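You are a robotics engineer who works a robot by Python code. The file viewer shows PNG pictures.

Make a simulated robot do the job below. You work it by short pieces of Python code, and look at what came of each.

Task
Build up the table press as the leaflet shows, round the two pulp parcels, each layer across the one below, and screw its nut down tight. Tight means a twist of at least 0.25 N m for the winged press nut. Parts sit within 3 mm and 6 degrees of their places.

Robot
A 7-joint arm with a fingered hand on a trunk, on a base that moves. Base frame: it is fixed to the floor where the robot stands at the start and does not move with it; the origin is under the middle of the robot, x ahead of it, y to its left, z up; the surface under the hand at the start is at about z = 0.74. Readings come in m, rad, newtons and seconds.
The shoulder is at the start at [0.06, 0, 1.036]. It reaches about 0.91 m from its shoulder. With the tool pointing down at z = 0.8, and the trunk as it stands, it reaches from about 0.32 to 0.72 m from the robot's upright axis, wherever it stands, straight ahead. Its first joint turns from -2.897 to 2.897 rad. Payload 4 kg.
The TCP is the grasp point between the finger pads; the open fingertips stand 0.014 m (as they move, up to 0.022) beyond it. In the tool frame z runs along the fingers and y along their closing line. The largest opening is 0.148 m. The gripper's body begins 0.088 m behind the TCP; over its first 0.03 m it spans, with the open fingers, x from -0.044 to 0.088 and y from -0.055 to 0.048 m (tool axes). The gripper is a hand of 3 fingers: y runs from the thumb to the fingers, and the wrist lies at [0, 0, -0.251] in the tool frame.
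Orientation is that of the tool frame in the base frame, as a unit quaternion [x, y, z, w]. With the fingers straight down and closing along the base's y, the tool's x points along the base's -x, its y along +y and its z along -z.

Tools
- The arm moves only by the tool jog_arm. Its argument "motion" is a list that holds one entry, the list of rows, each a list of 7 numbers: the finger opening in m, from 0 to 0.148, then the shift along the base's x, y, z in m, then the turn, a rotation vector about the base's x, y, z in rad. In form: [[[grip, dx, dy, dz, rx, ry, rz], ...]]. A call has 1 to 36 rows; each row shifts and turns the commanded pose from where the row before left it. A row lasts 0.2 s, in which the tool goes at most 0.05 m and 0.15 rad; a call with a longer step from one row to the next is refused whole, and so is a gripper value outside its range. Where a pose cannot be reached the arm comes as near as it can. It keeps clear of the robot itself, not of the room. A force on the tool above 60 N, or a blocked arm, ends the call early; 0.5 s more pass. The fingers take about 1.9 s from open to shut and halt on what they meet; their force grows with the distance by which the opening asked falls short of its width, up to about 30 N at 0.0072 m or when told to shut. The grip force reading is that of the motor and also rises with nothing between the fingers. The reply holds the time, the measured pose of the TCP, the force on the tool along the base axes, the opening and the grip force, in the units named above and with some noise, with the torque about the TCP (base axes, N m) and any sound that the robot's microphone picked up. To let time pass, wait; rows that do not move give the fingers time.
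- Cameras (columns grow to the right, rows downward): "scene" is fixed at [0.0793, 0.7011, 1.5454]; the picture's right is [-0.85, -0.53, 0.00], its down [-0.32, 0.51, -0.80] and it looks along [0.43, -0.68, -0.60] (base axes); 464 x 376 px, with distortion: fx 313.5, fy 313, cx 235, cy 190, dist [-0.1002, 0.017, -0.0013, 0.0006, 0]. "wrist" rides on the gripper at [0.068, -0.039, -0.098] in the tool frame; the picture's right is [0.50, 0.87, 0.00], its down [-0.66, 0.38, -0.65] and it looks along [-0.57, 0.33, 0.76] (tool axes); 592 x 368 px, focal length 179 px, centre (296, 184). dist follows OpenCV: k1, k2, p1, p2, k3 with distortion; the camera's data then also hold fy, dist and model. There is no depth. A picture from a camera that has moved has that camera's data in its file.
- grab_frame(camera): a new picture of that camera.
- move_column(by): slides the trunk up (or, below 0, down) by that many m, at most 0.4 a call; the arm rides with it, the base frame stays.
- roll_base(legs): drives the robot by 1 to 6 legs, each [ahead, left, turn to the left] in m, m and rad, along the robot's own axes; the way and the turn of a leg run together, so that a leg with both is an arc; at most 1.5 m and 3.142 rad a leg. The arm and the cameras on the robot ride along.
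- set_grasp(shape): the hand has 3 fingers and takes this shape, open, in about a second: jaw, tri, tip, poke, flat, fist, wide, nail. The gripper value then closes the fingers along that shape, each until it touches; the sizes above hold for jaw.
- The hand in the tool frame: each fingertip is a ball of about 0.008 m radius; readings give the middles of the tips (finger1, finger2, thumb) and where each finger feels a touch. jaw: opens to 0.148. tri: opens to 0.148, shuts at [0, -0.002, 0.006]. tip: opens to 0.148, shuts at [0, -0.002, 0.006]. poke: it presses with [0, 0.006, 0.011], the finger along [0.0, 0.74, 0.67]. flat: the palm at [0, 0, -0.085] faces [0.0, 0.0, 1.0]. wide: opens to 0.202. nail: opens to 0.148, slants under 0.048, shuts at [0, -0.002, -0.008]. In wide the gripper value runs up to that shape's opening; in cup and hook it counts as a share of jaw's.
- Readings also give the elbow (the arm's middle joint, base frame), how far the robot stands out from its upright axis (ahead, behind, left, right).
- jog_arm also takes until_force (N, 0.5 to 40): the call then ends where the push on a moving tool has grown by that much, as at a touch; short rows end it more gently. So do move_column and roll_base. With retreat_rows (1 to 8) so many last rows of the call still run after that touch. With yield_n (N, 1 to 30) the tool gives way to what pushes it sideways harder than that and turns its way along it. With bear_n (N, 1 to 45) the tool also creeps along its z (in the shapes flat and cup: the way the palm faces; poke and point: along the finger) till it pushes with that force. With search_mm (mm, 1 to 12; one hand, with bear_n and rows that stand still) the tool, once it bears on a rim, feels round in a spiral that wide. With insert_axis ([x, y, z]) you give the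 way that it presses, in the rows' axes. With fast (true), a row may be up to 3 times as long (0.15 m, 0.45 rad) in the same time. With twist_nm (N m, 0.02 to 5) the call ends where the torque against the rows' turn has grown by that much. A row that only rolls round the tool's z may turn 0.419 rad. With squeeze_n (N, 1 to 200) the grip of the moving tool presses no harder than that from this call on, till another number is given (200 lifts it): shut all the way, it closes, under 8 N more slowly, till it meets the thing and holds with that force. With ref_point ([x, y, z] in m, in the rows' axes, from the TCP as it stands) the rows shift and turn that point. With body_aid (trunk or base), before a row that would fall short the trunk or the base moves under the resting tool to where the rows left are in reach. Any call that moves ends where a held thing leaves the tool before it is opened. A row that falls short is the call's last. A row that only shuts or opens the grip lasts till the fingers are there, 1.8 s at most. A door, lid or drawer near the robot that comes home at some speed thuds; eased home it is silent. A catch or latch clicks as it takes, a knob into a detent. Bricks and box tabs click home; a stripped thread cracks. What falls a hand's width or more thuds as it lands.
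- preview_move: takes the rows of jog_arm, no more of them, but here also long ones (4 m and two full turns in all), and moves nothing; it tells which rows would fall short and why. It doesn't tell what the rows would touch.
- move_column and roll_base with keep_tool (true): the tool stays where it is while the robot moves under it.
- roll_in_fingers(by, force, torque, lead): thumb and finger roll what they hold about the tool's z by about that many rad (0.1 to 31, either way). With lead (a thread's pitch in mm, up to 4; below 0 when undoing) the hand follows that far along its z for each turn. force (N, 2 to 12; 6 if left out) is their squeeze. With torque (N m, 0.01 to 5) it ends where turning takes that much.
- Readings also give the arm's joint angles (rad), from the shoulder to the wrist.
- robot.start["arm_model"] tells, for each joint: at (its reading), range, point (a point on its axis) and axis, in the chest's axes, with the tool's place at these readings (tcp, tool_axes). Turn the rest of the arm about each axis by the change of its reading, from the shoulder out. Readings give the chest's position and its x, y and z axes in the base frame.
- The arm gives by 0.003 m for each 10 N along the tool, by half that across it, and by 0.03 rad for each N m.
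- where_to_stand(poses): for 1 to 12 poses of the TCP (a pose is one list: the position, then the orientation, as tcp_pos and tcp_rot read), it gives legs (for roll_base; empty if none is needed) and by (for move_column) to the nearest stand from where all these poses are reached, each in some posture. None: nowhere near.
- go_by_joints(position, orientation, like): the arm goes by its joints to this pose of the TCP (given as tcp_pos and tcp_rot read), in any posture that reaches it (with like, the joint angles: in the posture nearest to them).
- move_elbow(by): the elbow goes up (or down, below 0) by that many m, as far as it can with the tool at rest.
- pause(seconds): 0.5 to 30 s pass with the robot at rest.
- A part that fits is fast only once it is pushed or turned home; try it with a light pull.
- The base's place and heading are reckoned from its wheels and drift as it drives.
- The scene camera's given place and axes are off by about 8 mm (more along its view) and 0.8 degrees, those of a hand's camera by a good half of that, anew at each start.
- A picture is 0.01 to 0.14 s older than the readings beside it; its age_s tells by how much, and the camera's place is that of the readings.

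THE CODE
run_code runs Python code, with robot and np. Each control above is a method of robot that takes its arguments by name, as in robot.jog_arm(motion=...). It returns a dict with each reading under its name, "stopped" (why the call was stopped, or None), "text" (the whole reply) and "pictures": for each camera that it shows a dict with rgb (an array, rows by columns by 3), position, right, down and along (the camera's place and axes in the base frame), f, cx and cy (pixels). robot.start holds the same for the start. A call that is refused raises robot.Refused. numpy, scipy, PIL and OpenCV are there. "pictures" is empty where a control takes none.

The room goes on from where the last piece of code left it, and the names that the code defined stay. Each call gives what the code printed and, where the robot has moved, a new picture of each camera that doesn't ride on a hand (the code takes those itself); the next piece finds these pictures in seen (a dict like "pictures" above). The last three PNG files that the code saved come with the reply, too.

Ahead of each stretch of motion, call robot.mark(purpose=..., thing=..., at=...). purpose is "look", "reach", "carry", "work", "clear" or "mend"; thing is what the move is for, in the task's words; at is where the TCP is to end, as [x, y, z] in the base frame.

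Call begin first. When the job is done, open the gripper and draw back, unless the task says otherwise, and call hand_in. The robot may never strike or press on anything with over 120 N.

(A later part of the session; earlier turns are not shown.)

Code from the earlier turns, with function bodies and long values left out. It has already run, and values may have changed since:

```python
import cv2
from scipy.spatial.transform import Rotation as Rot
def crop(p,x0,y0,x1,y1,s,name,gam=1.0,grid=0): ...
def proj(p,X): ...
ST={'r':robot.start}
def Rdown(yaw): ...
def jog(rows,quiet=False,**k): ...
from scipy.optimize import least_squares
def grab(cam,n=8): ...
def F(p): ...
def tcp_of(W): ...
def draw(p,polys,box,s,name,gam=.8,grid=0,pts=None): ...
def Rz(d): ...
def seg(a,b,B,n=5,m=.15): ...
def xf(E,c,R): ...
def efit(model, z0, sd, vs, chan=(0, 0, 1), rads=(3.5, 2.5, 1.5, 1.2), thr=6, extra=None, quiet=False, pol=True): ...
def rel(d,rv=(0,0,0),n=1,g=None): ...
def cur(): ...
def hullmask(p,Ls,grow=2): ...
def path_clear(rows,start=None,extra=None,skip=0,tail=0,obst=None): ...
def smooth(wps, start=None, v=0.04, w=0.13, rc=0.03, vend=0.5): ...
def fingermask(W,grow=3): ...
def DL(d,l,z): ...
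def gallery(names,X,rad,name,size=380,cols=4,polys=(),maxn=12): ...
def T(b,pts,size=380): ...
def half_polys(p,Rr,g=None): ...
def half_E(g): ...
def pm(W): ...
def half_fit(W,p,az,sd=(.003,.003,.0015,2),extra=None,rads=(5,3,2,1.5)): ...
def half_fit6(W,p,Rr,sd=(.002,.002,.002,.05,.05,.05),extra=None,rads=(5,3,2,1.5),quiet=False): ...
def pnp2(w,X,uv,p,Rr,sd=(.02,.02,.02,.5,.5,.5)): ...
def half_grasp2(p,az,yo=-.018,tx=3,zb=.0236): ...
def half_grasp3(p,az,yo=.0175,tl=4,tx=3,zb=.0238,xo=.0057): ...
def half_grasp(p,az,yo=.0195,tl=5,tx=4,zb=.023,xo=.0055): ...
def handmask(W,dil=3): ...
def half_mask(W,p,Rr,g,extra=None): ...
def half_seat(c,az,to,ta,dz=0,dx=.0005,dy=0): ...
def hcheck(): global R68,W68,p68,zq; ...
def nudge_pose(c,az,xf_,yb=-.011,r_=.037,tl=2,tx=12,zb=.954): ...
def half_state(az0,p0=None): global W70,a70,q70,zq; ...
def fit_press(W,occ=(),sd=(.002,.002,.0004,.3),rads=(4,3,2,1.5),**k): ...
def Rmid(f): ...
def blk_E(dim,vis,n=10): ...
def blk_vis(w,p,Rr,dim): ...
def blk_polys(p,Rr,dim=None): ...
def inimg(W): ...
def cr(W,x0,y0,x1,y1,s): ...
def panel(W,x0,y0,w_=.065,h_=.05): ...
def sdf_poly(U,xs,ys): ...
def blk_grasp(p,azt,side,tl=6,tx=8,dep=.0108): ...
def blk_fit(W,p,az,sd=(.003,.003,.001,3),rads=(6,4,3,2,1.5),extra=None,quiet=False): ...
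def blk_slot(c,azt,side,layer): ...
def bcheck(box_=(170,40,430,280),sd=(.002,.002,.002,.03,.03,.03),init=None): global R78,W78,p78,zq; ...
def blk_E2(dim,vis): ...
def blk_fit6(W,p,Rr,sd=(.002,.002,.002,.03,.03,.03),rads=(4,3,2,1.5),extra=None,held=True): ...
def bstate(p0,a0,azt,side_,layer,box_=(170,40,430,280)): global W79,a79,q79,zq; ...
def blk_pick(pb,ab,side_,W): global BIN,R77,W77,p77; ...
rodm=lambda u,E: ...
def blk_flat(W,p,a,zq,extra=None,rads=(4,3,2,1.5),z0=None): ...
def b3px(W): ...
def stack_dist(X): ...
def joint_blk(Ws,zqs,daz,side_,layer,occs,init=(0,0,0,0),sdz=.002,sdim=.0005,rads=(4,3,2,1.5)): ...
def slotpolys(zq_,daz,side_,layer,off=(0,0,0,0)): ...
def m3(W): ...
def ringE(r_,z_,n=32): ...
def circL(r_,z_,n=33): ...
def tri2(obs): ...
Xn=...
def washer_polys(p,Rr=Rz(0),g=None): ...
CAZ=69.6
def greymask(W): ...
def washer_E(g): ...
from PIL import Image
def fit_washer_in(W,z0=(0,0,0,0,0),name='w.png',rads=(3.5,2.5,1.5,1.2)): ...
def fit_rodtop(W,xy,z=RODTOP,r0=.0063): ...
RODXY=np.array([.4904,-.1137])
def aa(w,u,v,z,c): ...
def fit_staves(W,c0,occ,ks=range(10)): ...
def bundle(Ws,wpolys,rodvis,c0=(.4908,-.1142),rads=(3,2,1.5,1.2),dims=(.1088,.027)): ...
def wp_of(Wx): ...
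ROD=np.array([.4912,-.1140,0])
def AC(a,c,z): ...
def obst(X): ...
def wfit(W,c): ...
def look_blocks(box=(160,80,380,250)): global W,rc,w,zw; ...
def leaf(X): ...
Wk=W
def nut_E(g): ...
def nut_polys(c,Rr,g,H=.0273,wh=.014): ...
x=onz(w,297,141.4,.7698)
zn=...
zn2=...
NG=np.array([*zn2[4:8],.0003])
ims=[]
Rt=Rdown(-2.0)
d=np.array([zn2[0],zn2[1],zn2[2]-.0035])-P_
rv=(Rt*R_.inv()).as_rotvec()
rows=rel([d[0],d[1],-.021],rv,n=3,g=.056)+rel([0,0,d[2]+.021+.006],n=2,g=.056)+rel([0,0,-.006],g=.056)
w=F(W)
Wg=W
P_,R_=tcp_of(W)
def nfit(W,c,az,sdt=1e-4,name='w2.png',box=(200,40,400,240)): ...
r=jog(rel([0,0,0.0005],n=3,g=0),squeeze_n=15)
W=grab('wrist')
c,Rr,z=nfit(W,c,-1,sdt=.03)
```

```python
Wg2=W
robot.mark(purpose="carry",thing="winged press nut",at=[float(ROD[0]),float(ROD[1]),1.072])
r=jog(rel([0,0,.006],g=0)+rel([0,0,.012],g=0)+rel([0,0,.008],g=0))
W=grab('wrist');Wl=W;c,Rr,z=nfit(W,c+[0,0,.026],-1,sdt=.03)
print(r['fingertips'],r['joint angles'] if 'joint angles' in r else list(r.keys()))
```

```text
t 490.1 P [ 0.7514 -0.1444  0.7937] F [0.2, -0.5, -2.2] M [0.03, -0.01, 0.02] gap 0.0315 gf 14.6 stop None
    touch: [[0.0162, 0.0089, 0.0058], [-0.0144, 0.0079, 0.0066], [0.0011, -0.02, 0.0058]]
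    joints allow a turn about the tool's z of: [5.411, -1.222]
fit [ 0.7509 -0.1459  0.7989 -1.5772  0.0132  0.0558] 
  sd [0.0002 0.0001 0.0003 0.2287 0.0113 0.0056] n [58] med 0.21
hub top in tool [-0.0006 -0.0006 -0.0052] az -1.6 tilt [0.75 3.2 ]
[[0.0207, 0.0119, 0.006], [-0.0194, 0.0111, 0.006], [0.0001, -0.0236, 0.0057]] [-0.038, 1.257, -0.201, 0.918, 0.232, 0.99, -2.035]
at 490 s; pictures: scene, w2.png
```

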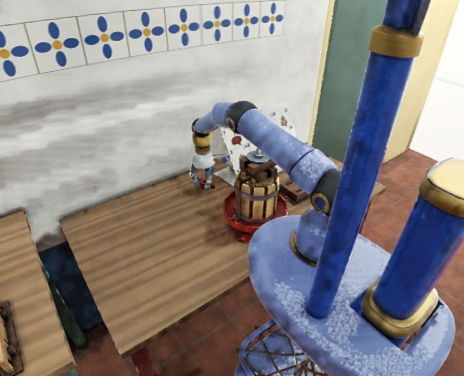

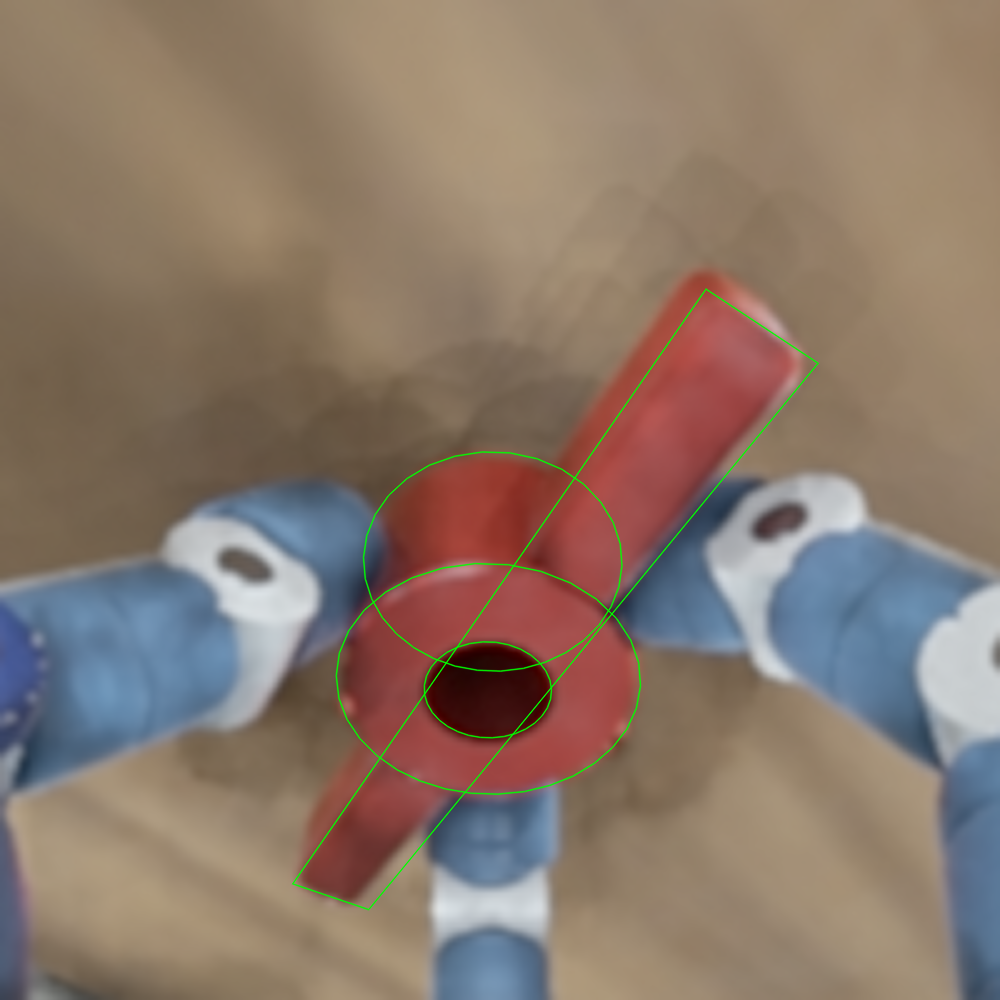

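```python
Rs=Rdown(30);P0,R0=cur()
tg=np.array([ROD[0],ROD[1],1.0507+.012+.0225])
rows=smooth([([.735,-.140,.90],Rdown(5),0),([.68,-.132,1.03],Rdown(15),0),([.59,-.122,1.105],Rdown(25),0),([.515,-.116,1.112],Rs,0),(tg+[.003,0,.014],Rs,0),(tg,Rs,0)],v=.035,vend=.3)
ex=np.array([[x_,0,.003,.011] for x_ in np.linspace(-.046,.046,7)]+[[0,0,.006,.025]])
o2=lambda X:np.maximum(obst(X),np.hypot(*(X[:,:2]-ROD[:2]).T)-.15)
print(len(rows),path_clear(rows,extra=ex,obst=o2).round(3),path_clear(rows,extra=ex,obst=leaf).min(),path_clear(rows,extra=ex,obst=stack_dist).min())
print(robot.preview_move(motion=[rows])['text'])
print(robot.preview_move(motion=[rows+rel([0,0,-.018],[0,0,-np.radians(320)],n=14,g=0)])['text'])
print(robot.start['arm_model'])
```

```text
16 [0.138 0.137 0.136 0.134 0.133 0.132 0.13  0.128 0.123 0.119 0.117 0.116 0.111 0.107 0.104 0.098 0.088 0.079 0.071 0.066 0.064 0.065 0.064 0.06
 0.053 0.048 0.039 0.033 0.022 0.013 0.008 0.003] 0.030722496307973413 0.0625187827418848
every row is in reach
fingertips at the last pose, as now bent (base frame): [[0.468, -0.114, 1.078], [0.503, -0.095, 1.078], [0.503, -0.135, 1.078]]
every row is in reach
fingertips at the last pose, as now bent (base frame): [[0.473, -0.129, 1.059], [0.487, -0.092, 1.06], [0.514, -0.123, 1.06]]
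{'at': [0.26808, -0.24662, -0.61366, 1.81759, -0.1412, 1.52751, -2.43194], 'range': [[-2.86234, 2.86234], [-1.46608, 2.05949], [-2.56563, 2.56563], [0.03491, 2.56563], [-2.86234, 2.86234], [-2.00713, 2.00713], [-3.00197, 3.00197]], 'point': [[0.06, 0.0, -0.1617], [0.06, 0.0, 0.0002], [0.0363, 0.0065, 0.0981], [0.0031, -0.0062, 0.3339], [0.0676, -0.0892, 0.3655], [0.2108, -0.2558, 0.356], [0.2108, -0.2558, 0.286]], 'axis': [[0.0, 0.0, -1.0], [0.2648, 0.9643, 0.0], [-0.2354, 0.0646, 0.9697], [0.755, 0.6405, 0.1406], [0.651, -0.7578, -0.0434], [0.7586, 0.6516, 0.0], [0.0, 0.0001, -1.0]], 'slides': [False, False, False, False, False, False, False], 'tcp': [0.2108, -0.2558, 0.1053], 'tool_axes': [[-1.0, -0.0001, 0.0], [-0.0001, 1.0, 0.0001], [0.0, 0.0001, -1.0]]}
at 490 s; pictures: scene
```

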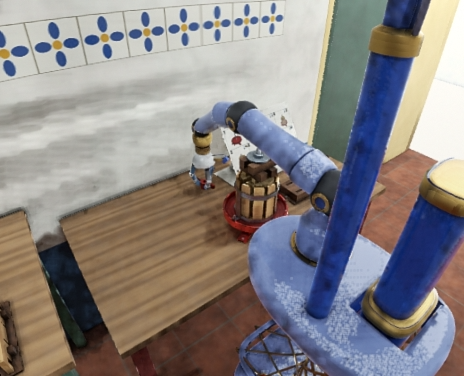

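```python
r=jog(rows);print(r['joint angles'],r['fingertips'])
W=grab('wrist');w=F(W);Wm1=W;P_,R_=tcp_of(W)
c,Rr,z=nfit(W,P_+[0,0,.0052],30.5,sdt=.03)
crop(W,170,0,430,240,4,'w.png',gam=.8,grid=20)
S=grab('scene',16);s=F(S);u=proj(s,np.array([[*RODXY,1.05]]))[0].astype(int)
bx=(u[0]-28,u[1]-24,u[0]+28,u[1]+22);crop(S,*bx,18,'s.png',gam=.8)
```

```text
t 493.9 P [ 0.4887 -0.1132  1.0835] F [-0.4, -0.5, -2.1] M [-0.01, 0.0, -0.04] gap 0.0315 gf 15.1 stop None
    touch: [[0.0171, 0.0082, 0.0061], [-0.0145, 0.0087, 0.0045], [0.0012, -0.0201, 0.0065]]
    joints allow a turn about the tool's z of: [5.76, -0.175]
[0.07, 0.099, -0.183, 1.969, 0.023, 1.072, -2.702] [[0.0205, 0.0108, 0.0056], [-0.0188, 0.0101, 0.0059], [0.0003, -0.0253, 0.006]]
fit [ 0.4916 -0.1138  1.085  28.527  -0.015   0.0108] 
  sd [0.0003 0.0004 0.0006 0.181  0.0131 0.0075] n [62] med 0.22
hub top in tool [-0.0019  0.0004 -0.002 ] az 28.5 tilt [-0.86  0.62]
at 494 s; pictures: scene, w2.png, w.png, s.png
```

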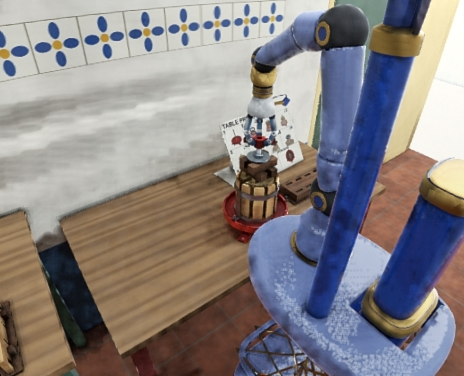

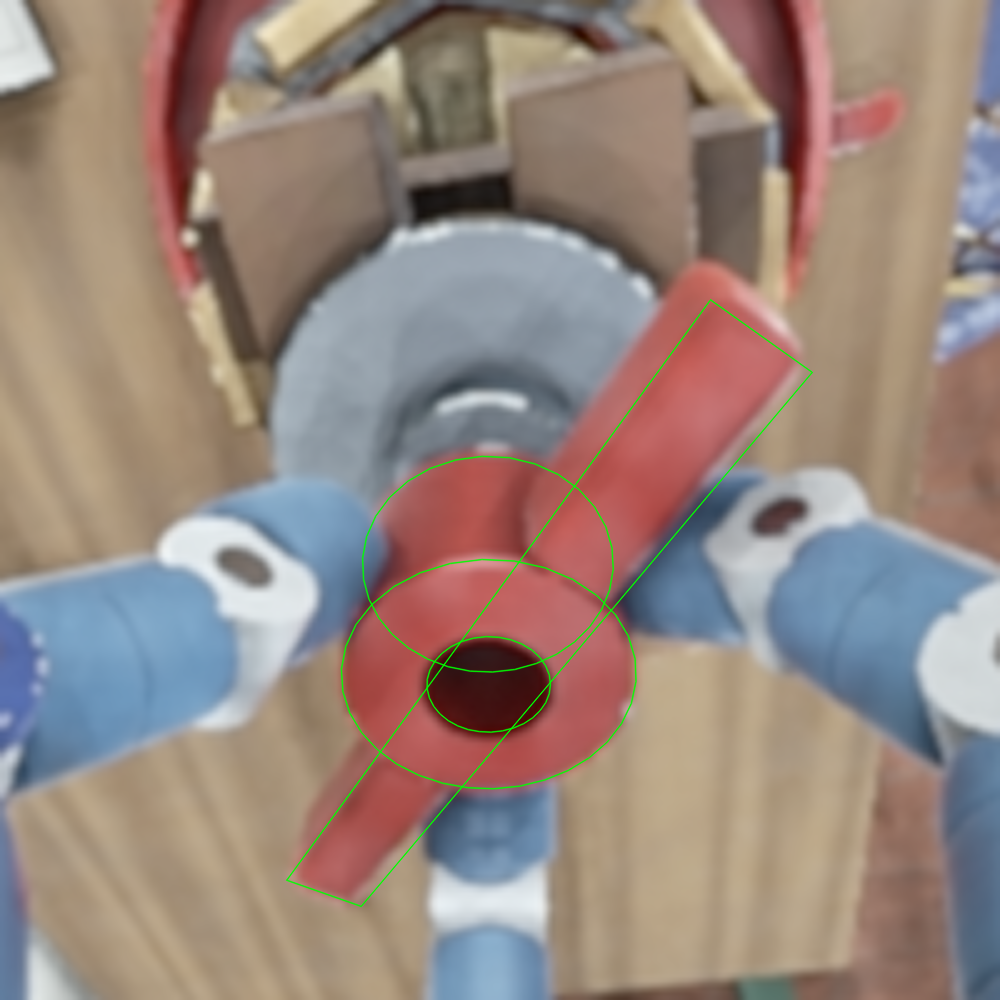

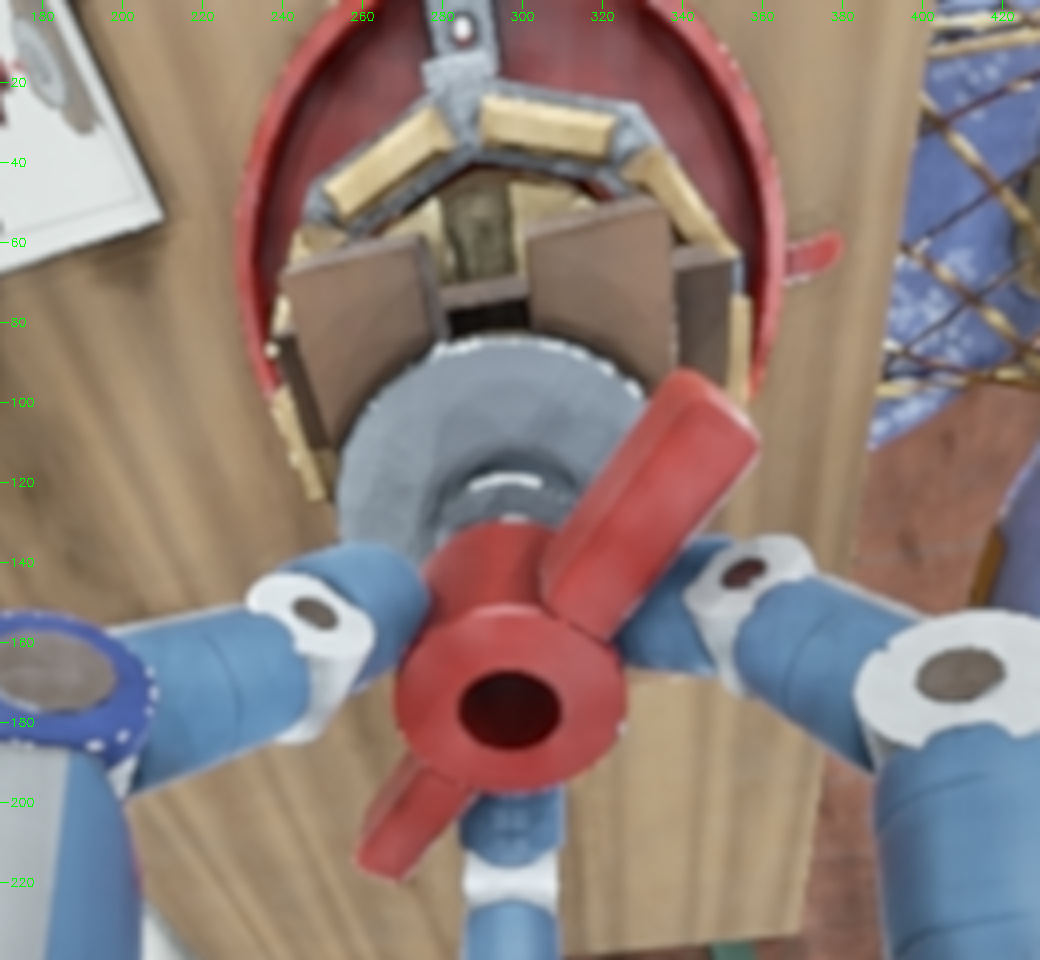

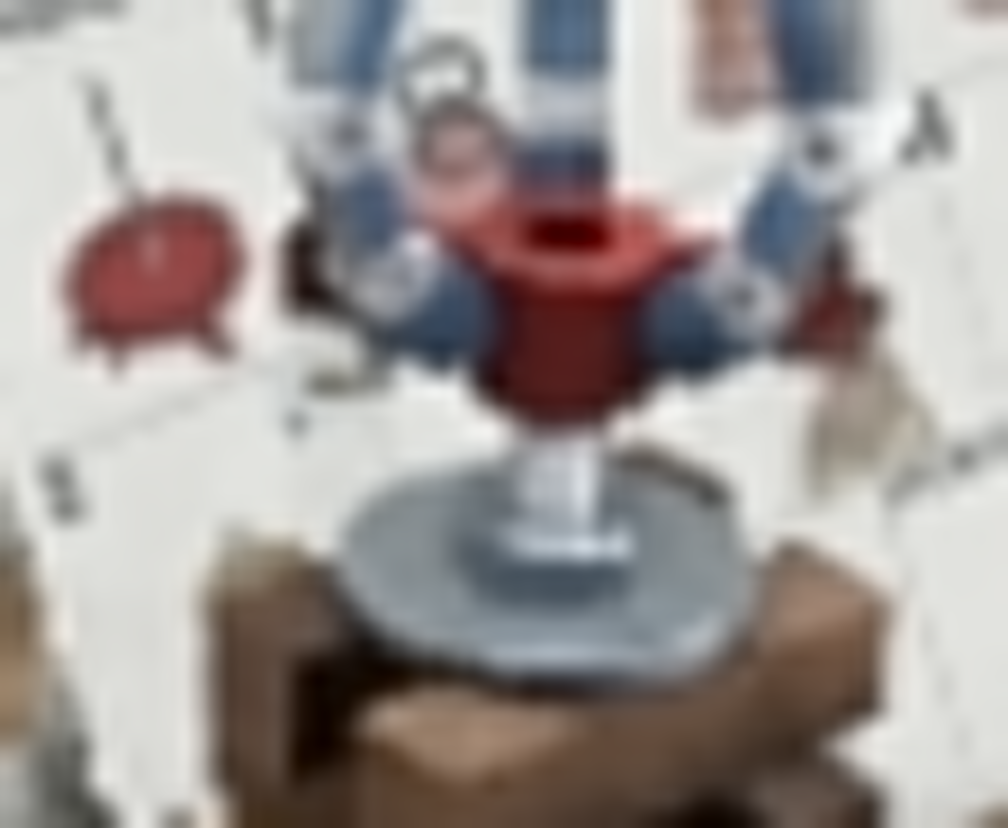

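```python
from scipy.ndimage import map_coordinates,gaussian_filter
from matplotlib_path_stub import * if False else None
```

```text
Traceback (most recent call last):
  File "code238", line 2
    from matplotlib_path_stub import * if False else None
                                       ^^
SyntaxError: invalid syntax
at 494 s; pictures: none, as the robot has not moved
```

```python
from scipy.ndimage import map_coordinates,gaussian_filter
def nut_pts(g):
    rh,ri,L,hw,H,wh,dz=g;P=[];T=[]
    def add(E): P.append(E[:,:3]);T.append(E[:,3:6])
    add(ringE(ri,0,24));add(ringE(rh,0,48));add(ringE(rh,-H,48))
    for sx in(1,-1):
        for zz in(-dz,-wh):
            for sy in(1,-1): add(seg([sx*(rh+.003),sy*hw,zz],[sx*(L-.003),sy*hw,zz],[0,0,0],10,0))
            add(seg([sx*L,-hw*.55,zz],[sx*L,hw*.55,zz],[0,0,0],4,0))
        for sy in(1,-1): add(seg([sx*L,sy*hw,-dz-.003],[sx*L,sy*hw,-wh+.003],[0,0,0],3,0))
    return np.vstack(P),np.vstack(T)
def nut_solids(g):
    rh,ri,L,hw,H,wh,dz=g
    return [np.vstack([circL(rh,0),circL(rh,-H)]),np.array([[sx*L,sy*hw,zz] for sx in(1,-1) for sy in(1,-1) for zz in(-dz,-wh)])]
def sil_obs(W,c,Rr,g,rad,usefm=True):
    w=F(W);P,Tn=nut_pts(g);X=c+Rr.apply(P);u=proj(w,X);t=proj(w,X+Rr.apply(Tn)*1e-4)-u;t/=np.linalg.norm(t,axis=1)[:,None];n=np.c_[t[:,1],-t[:,0]]
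    hs=[cv2.convexHull(proj(w,c+Rr.apply(s_)).astype(np.float32)) for s_ in nut_solids(g)]
    ins=lambda U:np.array([any(cv2.pointPolygonTest(h,(float(a),float(b)),False)>=0 for h in hs) for a,b in U])
    a_,b_=ins(u+n*.7),ins(u-n*.7);n[a_&~b_]*=-1;ok=a_!=b_;ok&=~ins(u+n*3)
    hole=np.arange(len(u))<24;cu=u[hole].mean(0);n[hole]*=np.where(((cu-u[hole])*n[hole]).sum(1)>0,1,-1)[:,None];ok[hole]=True
    if usefm:
        A=W['rgb'];o=u+n*3;col=np.stack([map_coordinates(A[...,k],[o[:,1],o[:,0]],order=1) for k in range(3)],1)
        ok&=hole|~(col[:,2]>1.3*col[:,0])|(np.arange(len(u))<72)
    A=gaussian_filter(W['rgb'],(.5,.5,0));rho=A[...,0]-.6*A[...,1]-.6*A[...,2]
    s_=np.arange(-rad-1,rad+1.01,.25);U=u[:,None]+n[:,None]*s_[None,:,None]
    pr=np.where(hole[:,None],map_coordinates(A[...,0],[U[...,1],U[...,0]],order=3),map_coordinates(rho,[U[...,1],U[...,0]],order=3))
    gr=-np.gradient(pr,.25,axis=1);k=gr[:,3:-3].argmax(1)+3;ok&=gr[np.arange(len(u)),k]>6
    wt=np.clip(gr-.5*gr[np.arange(len(u)),k][:,None],0,None)*(abs(s_[None]-s_[k][:,None])<1.6);sm=(wt*s_).sum(1)/np.maximum(wt.sum(1),1e-9)
    return ok,u+n*sm[:,None],n
def sfit(Ws,cs,azs,g,sdg=0,sdt=.05,name=None):
    N=len(Ws);z0=np.r_[np.concatenate([[*c,a,0,0] for c,a in zip(cs,azs)]),g];sd=np.r_[np.tile([.003,.003,.002,4,sdt,sdt],N),np.ones(7)*max(sdg,1e-6)];z=z0.copy();ws=[F(x) for x in Ws]
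    pose=lambda z,i:(z[6*i:6*i+3],Rot.from_rotvec([z[6*i+4],z[6*i+5],0])*Rz(z[6*i+3]))
    for rad in(4,3,2,2):
        ob=[sil_obs(Ws[i],*pose(z,i),z[-7:],rad) for i in range(N)]
        def res(y):
            zz=z0+y*sd;P,_=nut_pts(zz[-7:]);o=[]
            for i,(ok,q_,n) in enumerate(ob): c,Rr=pose(zz,i);o.append((((proj(ws[i],c+Rr.apply(P))-q_)*n).sum(1))[ok]/.4)
            return np.concatenate(o+[np.repeat(y/3,9)])
        s_=least_squares(res,(z-z0)/sd,loss='cauchy');z=z0+s_.x*sd
    sdv=np.sqrt(np.diag(np.linalg.inv(s_.jac.T@s_.jac)))*sd;ims=[]
    for i in range(N):
        c,Rr=pose(z,i);P_,R_=tcp_of(Ws[i]);print('top',c,'in tool',R_.inv().apply(c-P_),'bottom in tool',R_.inv().apply(c+Rr.apply([0,0,-z[-3]])-P_),'az',z[6*i+3].round(1),'tilt',np.degrees(z[6*i+4:6*i+6]).round(2),'+-',np.degrees(sdv[6*i+4:6*i+6]).round(2),'n',ob[i][0].sum())
        if name:
            a=crop(Ws[i],230,55,380,235,5,None,gam=.7);uu=proj(ws[i],c+Rr.apply(nut_pts(z[-7:])[0]))
            for k in np.where(ob[i][0])[0]: cv2.circle(a,tuple(np.round((uu[k]-[229.5,54.5])*5).astype(int).tolist()),2,(0,255,0),-1)
            ims.append(a)
    if name: Image.fromarray(np.hstack(ims)).save(name)
    return z,pose
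g0=[.019,.0079,.052,.0063,.0273,.016,.001]
z,_=sfit([Wk,Wg,Wg2],[zn2[:3],[.7507,-.1439,.7704],[.7508,-.1458,.771]],[-2,-1,-1.5],g0,sdg=.001,sdt=.003,name='w.png');NS=z[-7:].copy();print(NS)
z,pose=sfit([Wg2,Wl,Wm1],[tcp_of(x)[0]+[0,0,.005] for x in(Wg2,Wl,Wm1)],[-1.5,-1.5,30],NS,name='w2.png')
```

```text
top [ 0.7505 -0.1435  0.7699] in tool [-0.0014  0.0006  0.0456] bottom in tool [-0.0014  0.0005  0.0745] az -2.3 tilt [-0.03 -0.  ] +- [0.16 0.16] n 123
top [ 0.7508 -0.1438  0.77  ] in tool [-0.0004  0.0005 -0.0049] bottom in tool [-0.0005  0.0004  0.024 ] az -2.6 tilt [-0.12  0.05] +- [0.18 0.16] n 104
top [ 0.7508 -0.1457  0.7721] in tool [-0.0004 -0.     -0.0053] bottom in tool [-0.0004 -0.0001  0.0235] az -3.6 tilt [-0.05  0.24] +- [0.16 0.19] n 102
[0.0189 0.0082 0.0508 0.0049 0.0288 0.0185 0.0013]
top [ 0.7509 -0.1457  0.7721] in tool [-0.0005 -0.     -0.0054] bottom in tool [-0.0003 -0.0001  0.0235] az -3.5 tilt [-0.14  0.62] +- [0.36 0.23] n 101
top [ 0.7513 -0.1456  0.7987] in tool [-0.001  -0.0003 -0.005 ] bottom in tool [-0.0004 -0.      0.0238] az -3.5 tilt [0.69 1.32] +- [0.34 0.23] n 102
top [ 0.4909 -0.1153  1.0877] in tool [-0.0006 -0.0006 -0.0047] bottom in tool [-0.0002 -0.0004  0.0241] az 28.3 tilt [-0.15  0.74] +- [0.32 0.35] n 101
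at 494 s; pictures: none, as the robot has not moved
```

```python
cN,RN=pose(z,2);botN=cN+RN.apply([0,0,-NS[4]])
def wfit2(W,c,occ,zt=1.022,sdz=.001):
    w=F(W);fm=fingermask(W,1);hs=hullmask(w,occ,2)
    def m(u,E):
        ok=fm(u,E)
        for h in hs: ok&=~h.contains_points(u)
        return ok
    def model(z,i): return np.vstack([xf(ringE(.0398,z[2],90),[z[0],z[1],0],Rz(0)),xf(ringE(.0170,z[2]+.0108,40),[z[0],z[1],0],Rz(0))])
    return efit(model,[c[0],c[1],zt],[.002,.002,sdz],[(w,m)],chan=None,rads=(3,2,1.5),thr=4)
occ=[[cN+RN.apply(s_)] for s_ in nut_solids(NS)]
zw=wfit2(Wm1,ROD,occ);zw0=wfit2(Wm1,ROD,occ,sdz=1e-5)
print('nut bottom',botN,'tcp',tcp_of(Wm1)[0],cur()[0])
rc=zw[:2];zz=np.array([*rc,.7955,CAZ])
draw(w,[np.array([*rc,0])+circL(.0398,zw[2],60),np.array([*rc,0])+circL(.017,zw[2]+.0108),np.array([*rc,0])+circL(.008,zw[2]+.0108),botN+RN.apply(circL(NS[0],0))]+slotpolys(zz,0,1,1)[1:2]+slotpolys(zz,0,-1,1)[1:2],(225,35,375,175),7,'w.png',gam=.8)
```

```text
fit [ 0.4902 -0.1153  1.0208] 
  sd [0.0002 0.0001 0.0007] n [49] med 0.24
fit [ 0.4899 -0.1155  1.022 ] 
  sd [0.0001 0.0001 0.    ] n [48] med 0.28
nut bottom [ 0.4906 -0.1154  1.0589] tcp [ 0.4901 -0.115   1.083 ] [ 0.4894 -0.1141  1.0832]
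at 494 s; pictures: w.png
```

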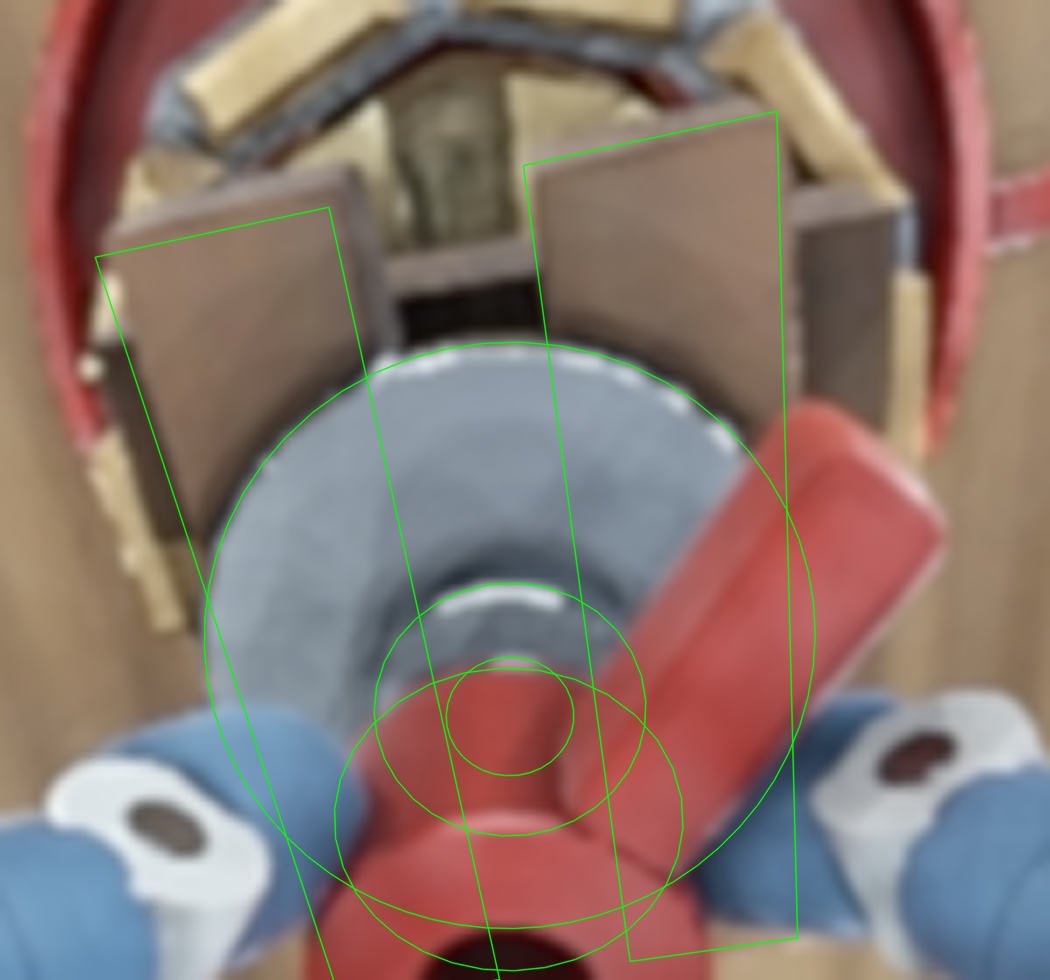

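```python
rows=rel([-.0005,0,-.004],g=0)+rel([0,0,-.014],n=7,g=0)
r=jog(rows,until_force=4);print(r['fingertips'])
def look_nut(az,name='w2.png',dz=.005):
    global W,w,cN,RN,zw
    W=grab('wrist');w=F(W);P_,R_=tcp_of(W)
    z,pose=sfit([W],[P_+[0,0,dz]],[az],NS,name=name);cN,RN=pose(z,0)
    zw=wfit2(W,ROD,[[cN+RN.apply(s_)] for s_ in nut_solids(NS)]);print('nut bottom',cN+RN.apply([0,0,-NS[4]]),'gap to washer',round(cN[2]-NS[4]-zw[2]-.0108,4))
look_nut(28.3)
S=grab('scene',16);crop(S,*bx,18,'s.png',gam=.8)
```

```text
t 495.7 P [ 0.4893 -0.1127  1.0732] F [-1.1, 0.9, -2.2] M [-0.04, -0.08, 0.03] gap 0.0313 gf 15.0 stop stopped in row 6: the force on the tool changed by as much as was asked; the commanded pose now lies on the row's line, as far along as the tool got
    touch: [[0.0181, 0.0071, 0.006], [-0.0149, 0.0074, 0.0051], [0.0019, -0.0197, 0.0056]]
    joints allow a turn about the tool's z of: [5.76, -0.349]
    stopped in row 6: the force on the tool changed by as much as was asked; the commanded pose now lies on the row's line, as far along as the tool got
[[0.0214, 0.0107, 0.0068], [-0.0186, 0.0098, 0.0055], [-0.0007, -0.0244, 0.0059]]
top [ 0.4892 -0.1148  1.0783] in tool [ 0.0007 -0.0006 -0.0052] bottom in tool [ 0.001  -0.0008  0.0237] az 27.5 tilt [-0.71 -0.05] +- [0.37 0.39] n 102
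fit [ 0.4899 -0.1146  1.0207] 
  sd [0.0002 0.0001 0.0007] n [43] med 0.23
nut bottom [ 0.4893 -0.1151  1.0495] gap to washer 0.018
at 496 s; pictures: scene, w2.png, s.png
```

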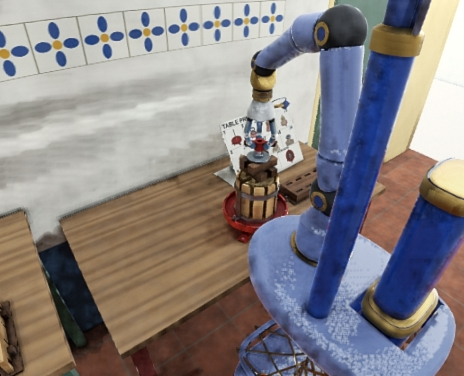

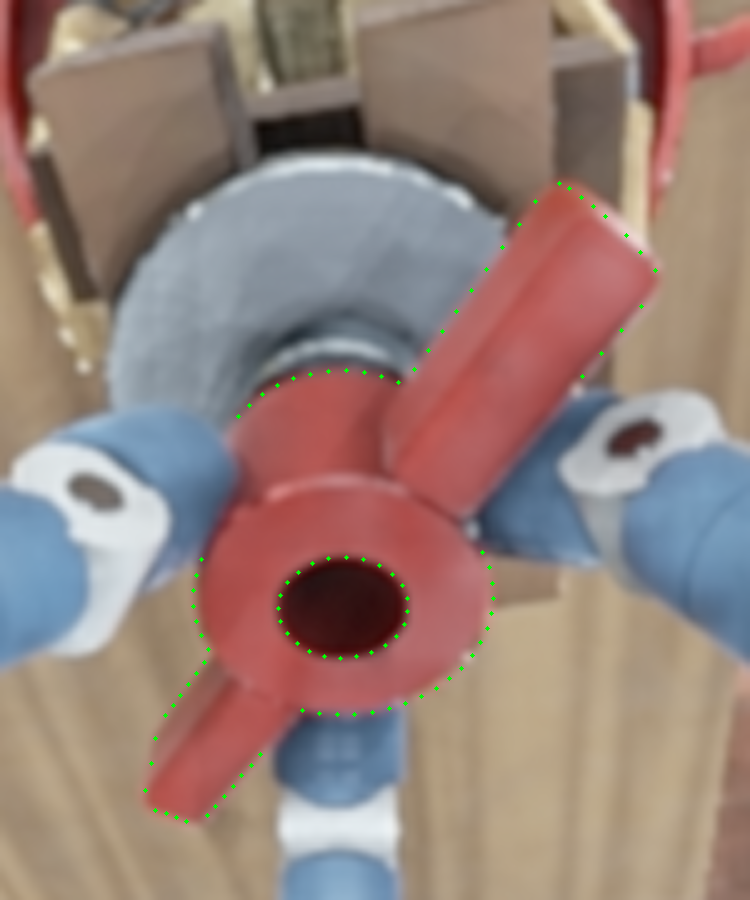

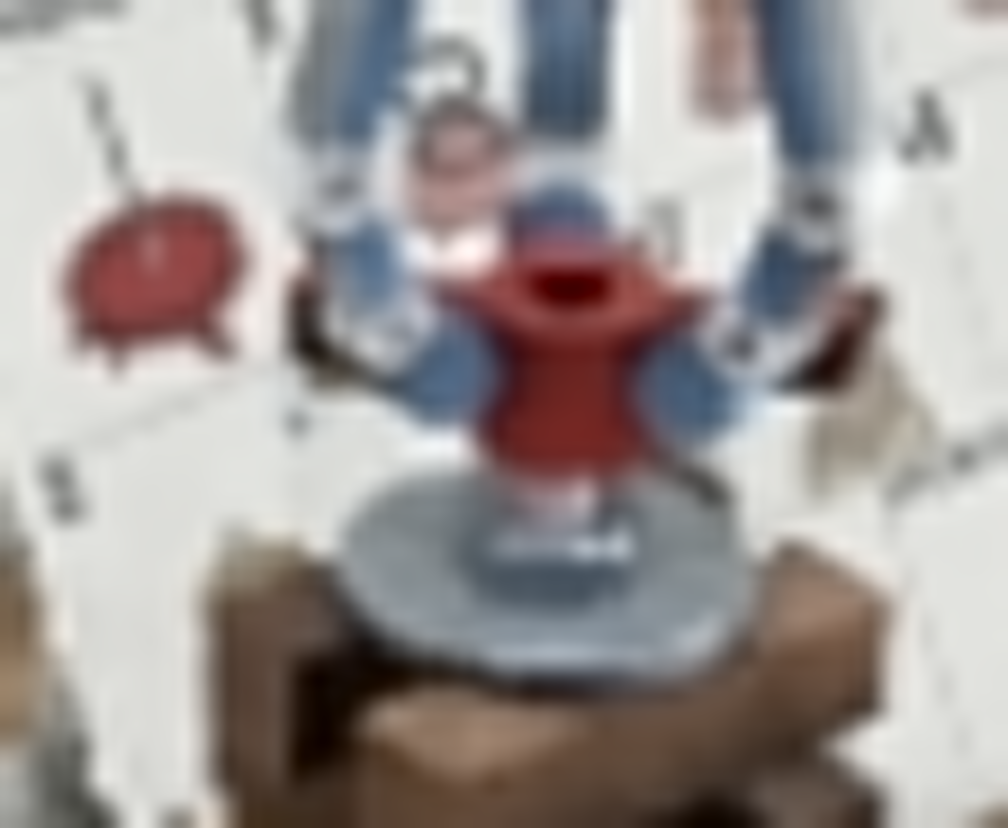

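```python
robot.mark(purpose="work",thing="winged press nut",at=[float(ROD[0]),float(ROD[1]),1.069])
def roll(angs,g): return [[float(g),0,0,0,0,0,float(a)] for a in angs]
angs=-np.r_[.12,.2,[.27]*9,.15]
r=jog(roll(angs,0),bear_n=2.5,twist_nm=.2);print(r['fingertips'],r['joint angles'])
def yaw_now():
    R=Rot.from_quat(ST['r']['tcp_rot']);y=R.apply([0,1,0]);return np.degrees(np.arctan2(y[1],y[0]))-90
print(yaw_now())
look_nut(yaw_now()-2)
S=grab('scene',16);crop(S,*bx,18,'s.png',gam=.8)
```

```text
t 498.5 P [ 0.489  -0.116   1.0707] F [-2.9, -3.8, -1.5] M [0.0, 0.01, 0.02] gap 0.0322 gf 14.8 stop None
    touch: [[0.0179, 0.0076, 0.0059], [-0.0162, 0.0069, 0.0052], [0.0017, -0.0197, 0.005]]
    joints allow a turn about the tool's z of: [2.793, -3.142]
[[0.0201, 0.0124, 0.0062], [-0.0186, 0.0098, 0.0055], [-0.0007, -0.0244, 0.0059]] [-0.091, 0.126, -0.358, 1.983, 0.044, 1.045, 0.173]
-136.31267963644274
top [ 0.4898 -0.1149  1.0761] in tool [-0.0001 -0.0004 -0.005 ] bottom in tool [0.0004 0.0001 0.0238] az -139.0 tilt [-0.09 -1.01] +- [0.34 0.38] n 98
fit [ 0.4912 -0.1144  1.021 ] 
  sd [0.0002 0.0002 0.0006] n [40] med 0.29
nut bottom [ 0.4903 -0.115   1.0473] gap to washer 0.0155
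at 499 s; pictures: scene, w2.png, s.png
```

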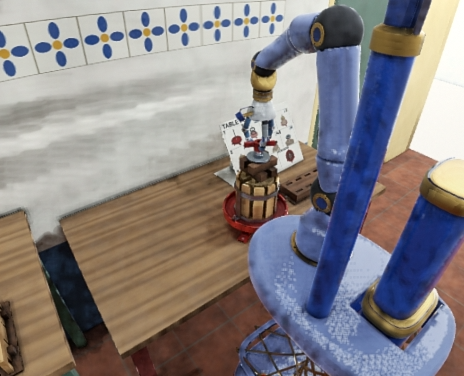

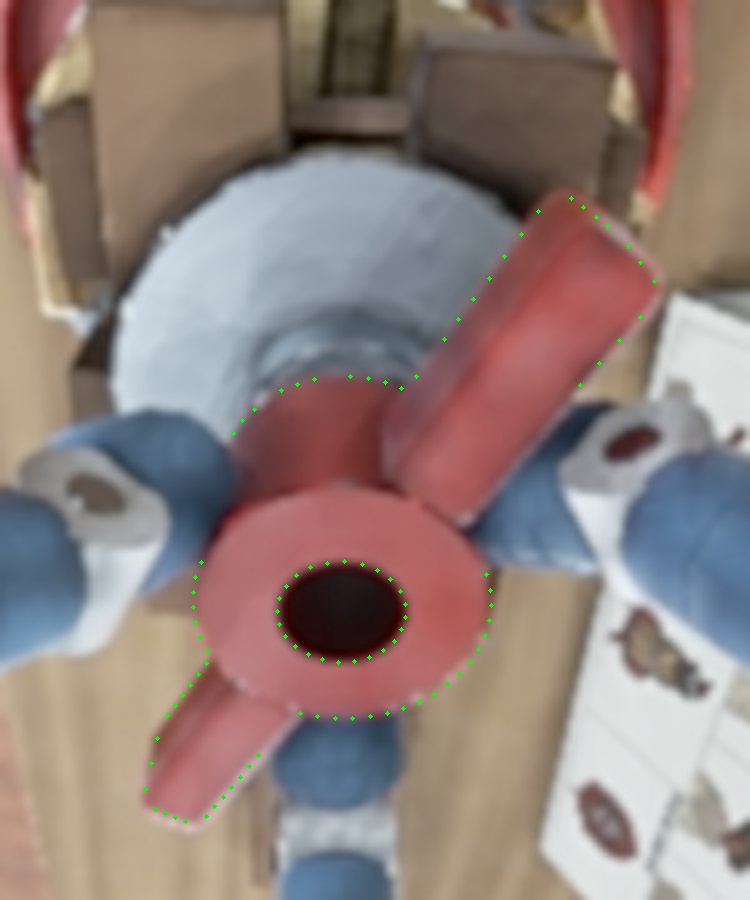

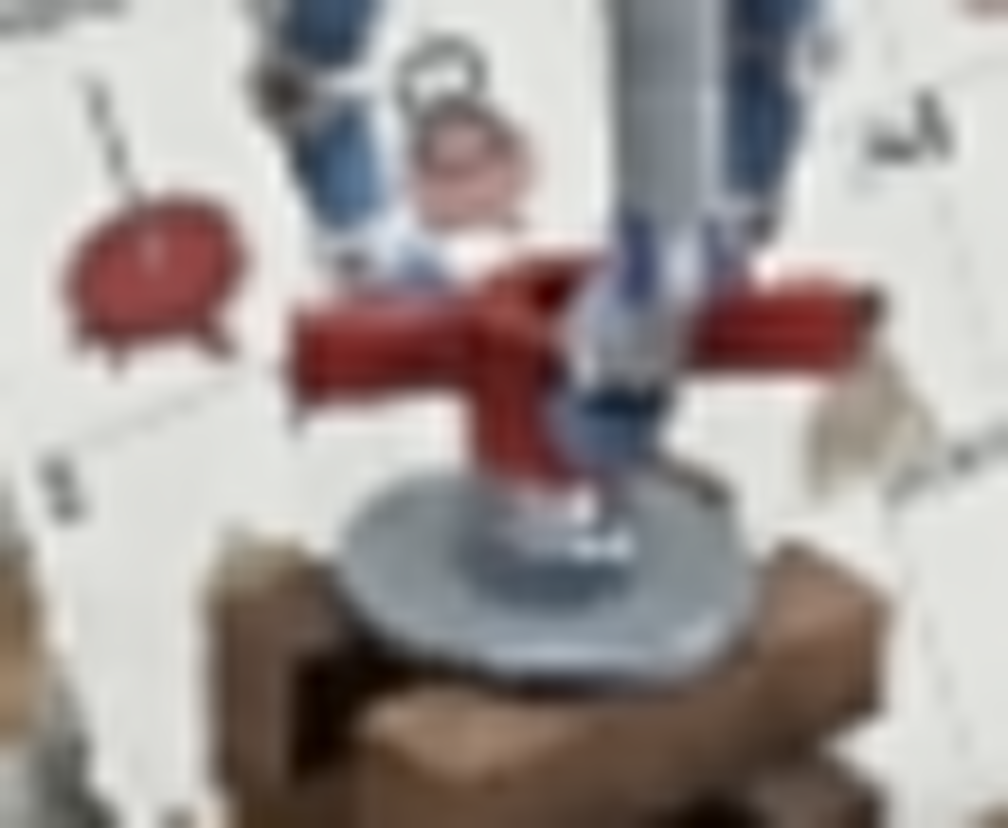

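```python
angs=-np.r_[[.33]*7,.15]
r=jog(rel([-.0005,-.0007,0],[0,0,-.14],g=0)+roll(angs,0),bear_n=2.5,twist_nm=.2);print(r['fingertips'],r['joint angles'])
print(yaw_now())
look_nut(yaw_now()-2)
S=grab('scene',16);crop(S,*bx,18,'s.png',gam=.8)
```

```text
t 500.8 P [ 0.4871 -0.1124  1.0682] F [-1.7, 3.0, -0.6] M [0.04, 0.02, 0.02] gap 0.0321 gf 14.8 stop None
    touch: [[0.0177, 0.0079, 0.0065], [-0.0151, 0.0074, 0.0052], [0.0025, -0.0188, 0.0048]]
    joints allow a turn about the tool's z of: [0.349, -5.76]
[[0.0206, 0.0107, 0.0056], [-0.0192, 0.0105, 0.0051], [-0.0007, -0.0244, 0.0059]] [-0.265, 0.133, -0.55, 1.995, 0.086, 1.035, 2.733]
74.79453488666914
top [ 0.4896 -0.1122  1.0746] in tool [ 0.0002 -0.     -0.0049] bottom in tool [0.0005 0.     0.0239] az 73.0 tilt [-0.42  0.13] +- [0.33 0.43] n 102
fit [ 0.4905 -0.1128  1.0218] 
  sd [0.0001 0.0002 0.0005] n [41] med 0.16
nut bottom [ 0.4895 -0.1124  1.0458] gap to washer 0.0131
at 501 s; pictures: scene, w2.png, s.png
```

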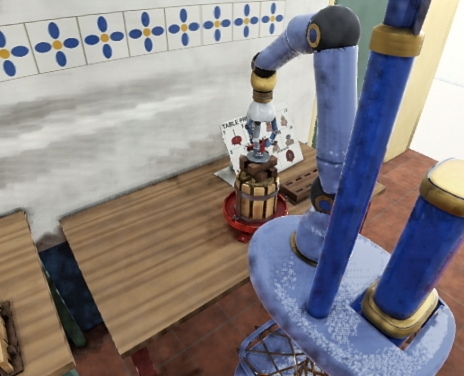

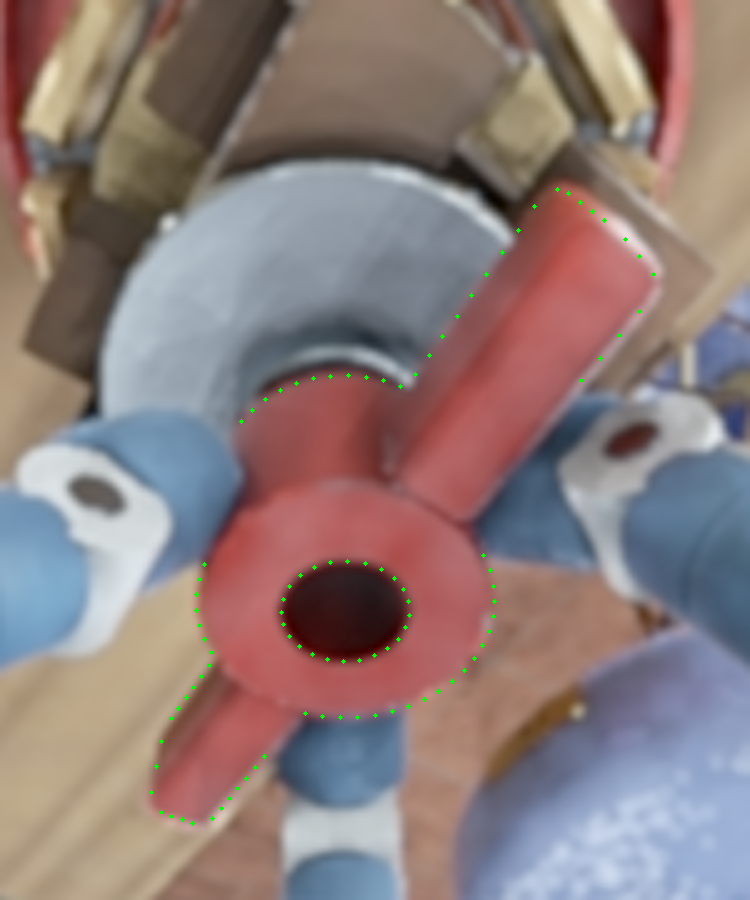

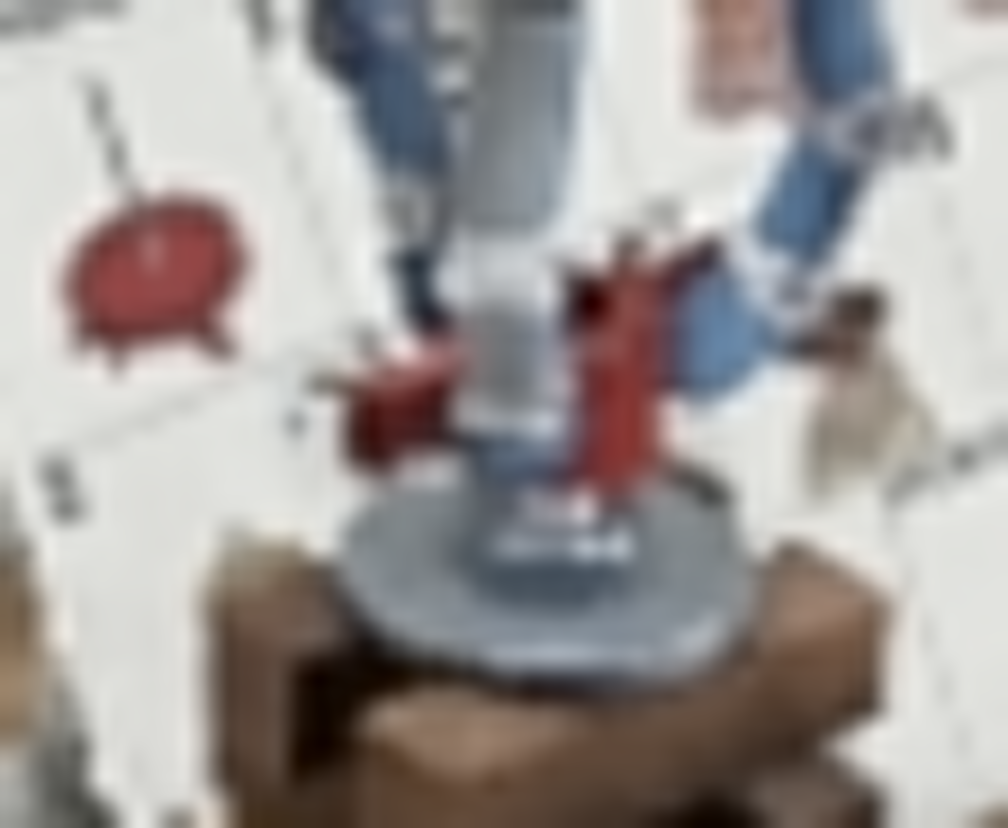

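```python
def pol(rho,az): return np.array([rho*np.cos(np.radians(az)),rho*np.sin(np.radians(az)),0])
RHO=.050;PIT=.0045
pts=[(np.array([0,0,.001]),.046,0),(np.array([0,0,.013]),.046,0),(np.array([0,0,.025]),.046,0),
     (pol(.014,150)+[0,0,.027],.03,.1),(pol(.034,148)+[0,0,.026],.014,.145),(pol(RHO,143)+[0,0,.022],.004,.145),(pol(RHO,134)+[0,0,.012],.004,.145),(pol(RHO,123)+[0,0,.0065],.004,.145)]
a=123;
for da in [14,20]+[24]*16+[14,8]:
    a-=da;pts.append((pol(RHO,a)+[0,0,.006-PIT*max(106-a,0)/360],.004,.145))
rows=[];last=np.zeros(3)
for p_,g_,dr in pts: rows.append([g_,*map(float,p_-last),0,0,dr]);last=p_
print(len(rows),a,'rewind',np.degrees(sum(r_[6] for r_ in rows)),'nut turn',106-a,last)
print(robot.preview_move(motion=[rows])['text'])
print(path_clear(rows,obst=leaf).min(),path_clear(rows,obst=obst).min())
CR=dict(a=a,last=last.copy())
```

```text
28 -317 rewind 205.1188906568347 nut turn 423 [0.0366 0.0341 0.0007]
every row is in reach
fingertips at the last pose, as now bent (base frame): [[0.534, -0.057, 1.063], [0.541, -0.097, 1.064], [0.503, -0.084, 1.063]]
0.10276967359282196 0.01393171800479012
at 501 s; pictures: scene
```

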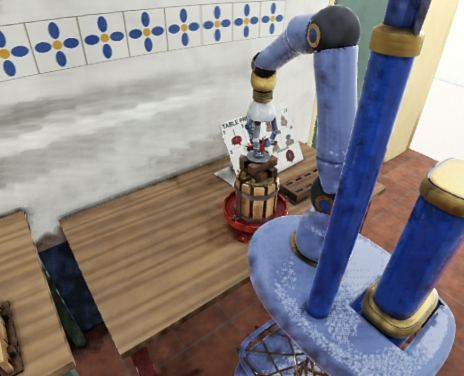

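```python
robot.mark(purpose="work",thing="winged press nut",at=[float(ROD[0]+last[0]),float(ROD[1]+last[1]),1.069])
r=jog(rel([0,0,0],g=0),squeeze_n=3,quiet=True)
r=jog([[.046,0,0,0,0,0,0]]+rows[:8]);print(r['joint angles'])
W=grab('wrist');w=F(W);crop(W,150,0,450,240,4,'w.png',gam=.8,grid=20)
S=grab('scene',16);crop(S,*bx,18,'s.png',gam=.8)
```

```text
t 504.6 P [ 0.4621 -0.0721  1.075 ] F [1.1, 0.1, 0.1] M [0.0, 0.0, -0.04] gap 0.0052 gf 0.2 stop None
    joints allow a turn about the tool's z of: [0.698, -5.061]
[-0.312, -0.014, -0.492, 2.124, -0.009, 1.035, 2.196]
at 505 s; pictures: scene, w.png, s.png
```

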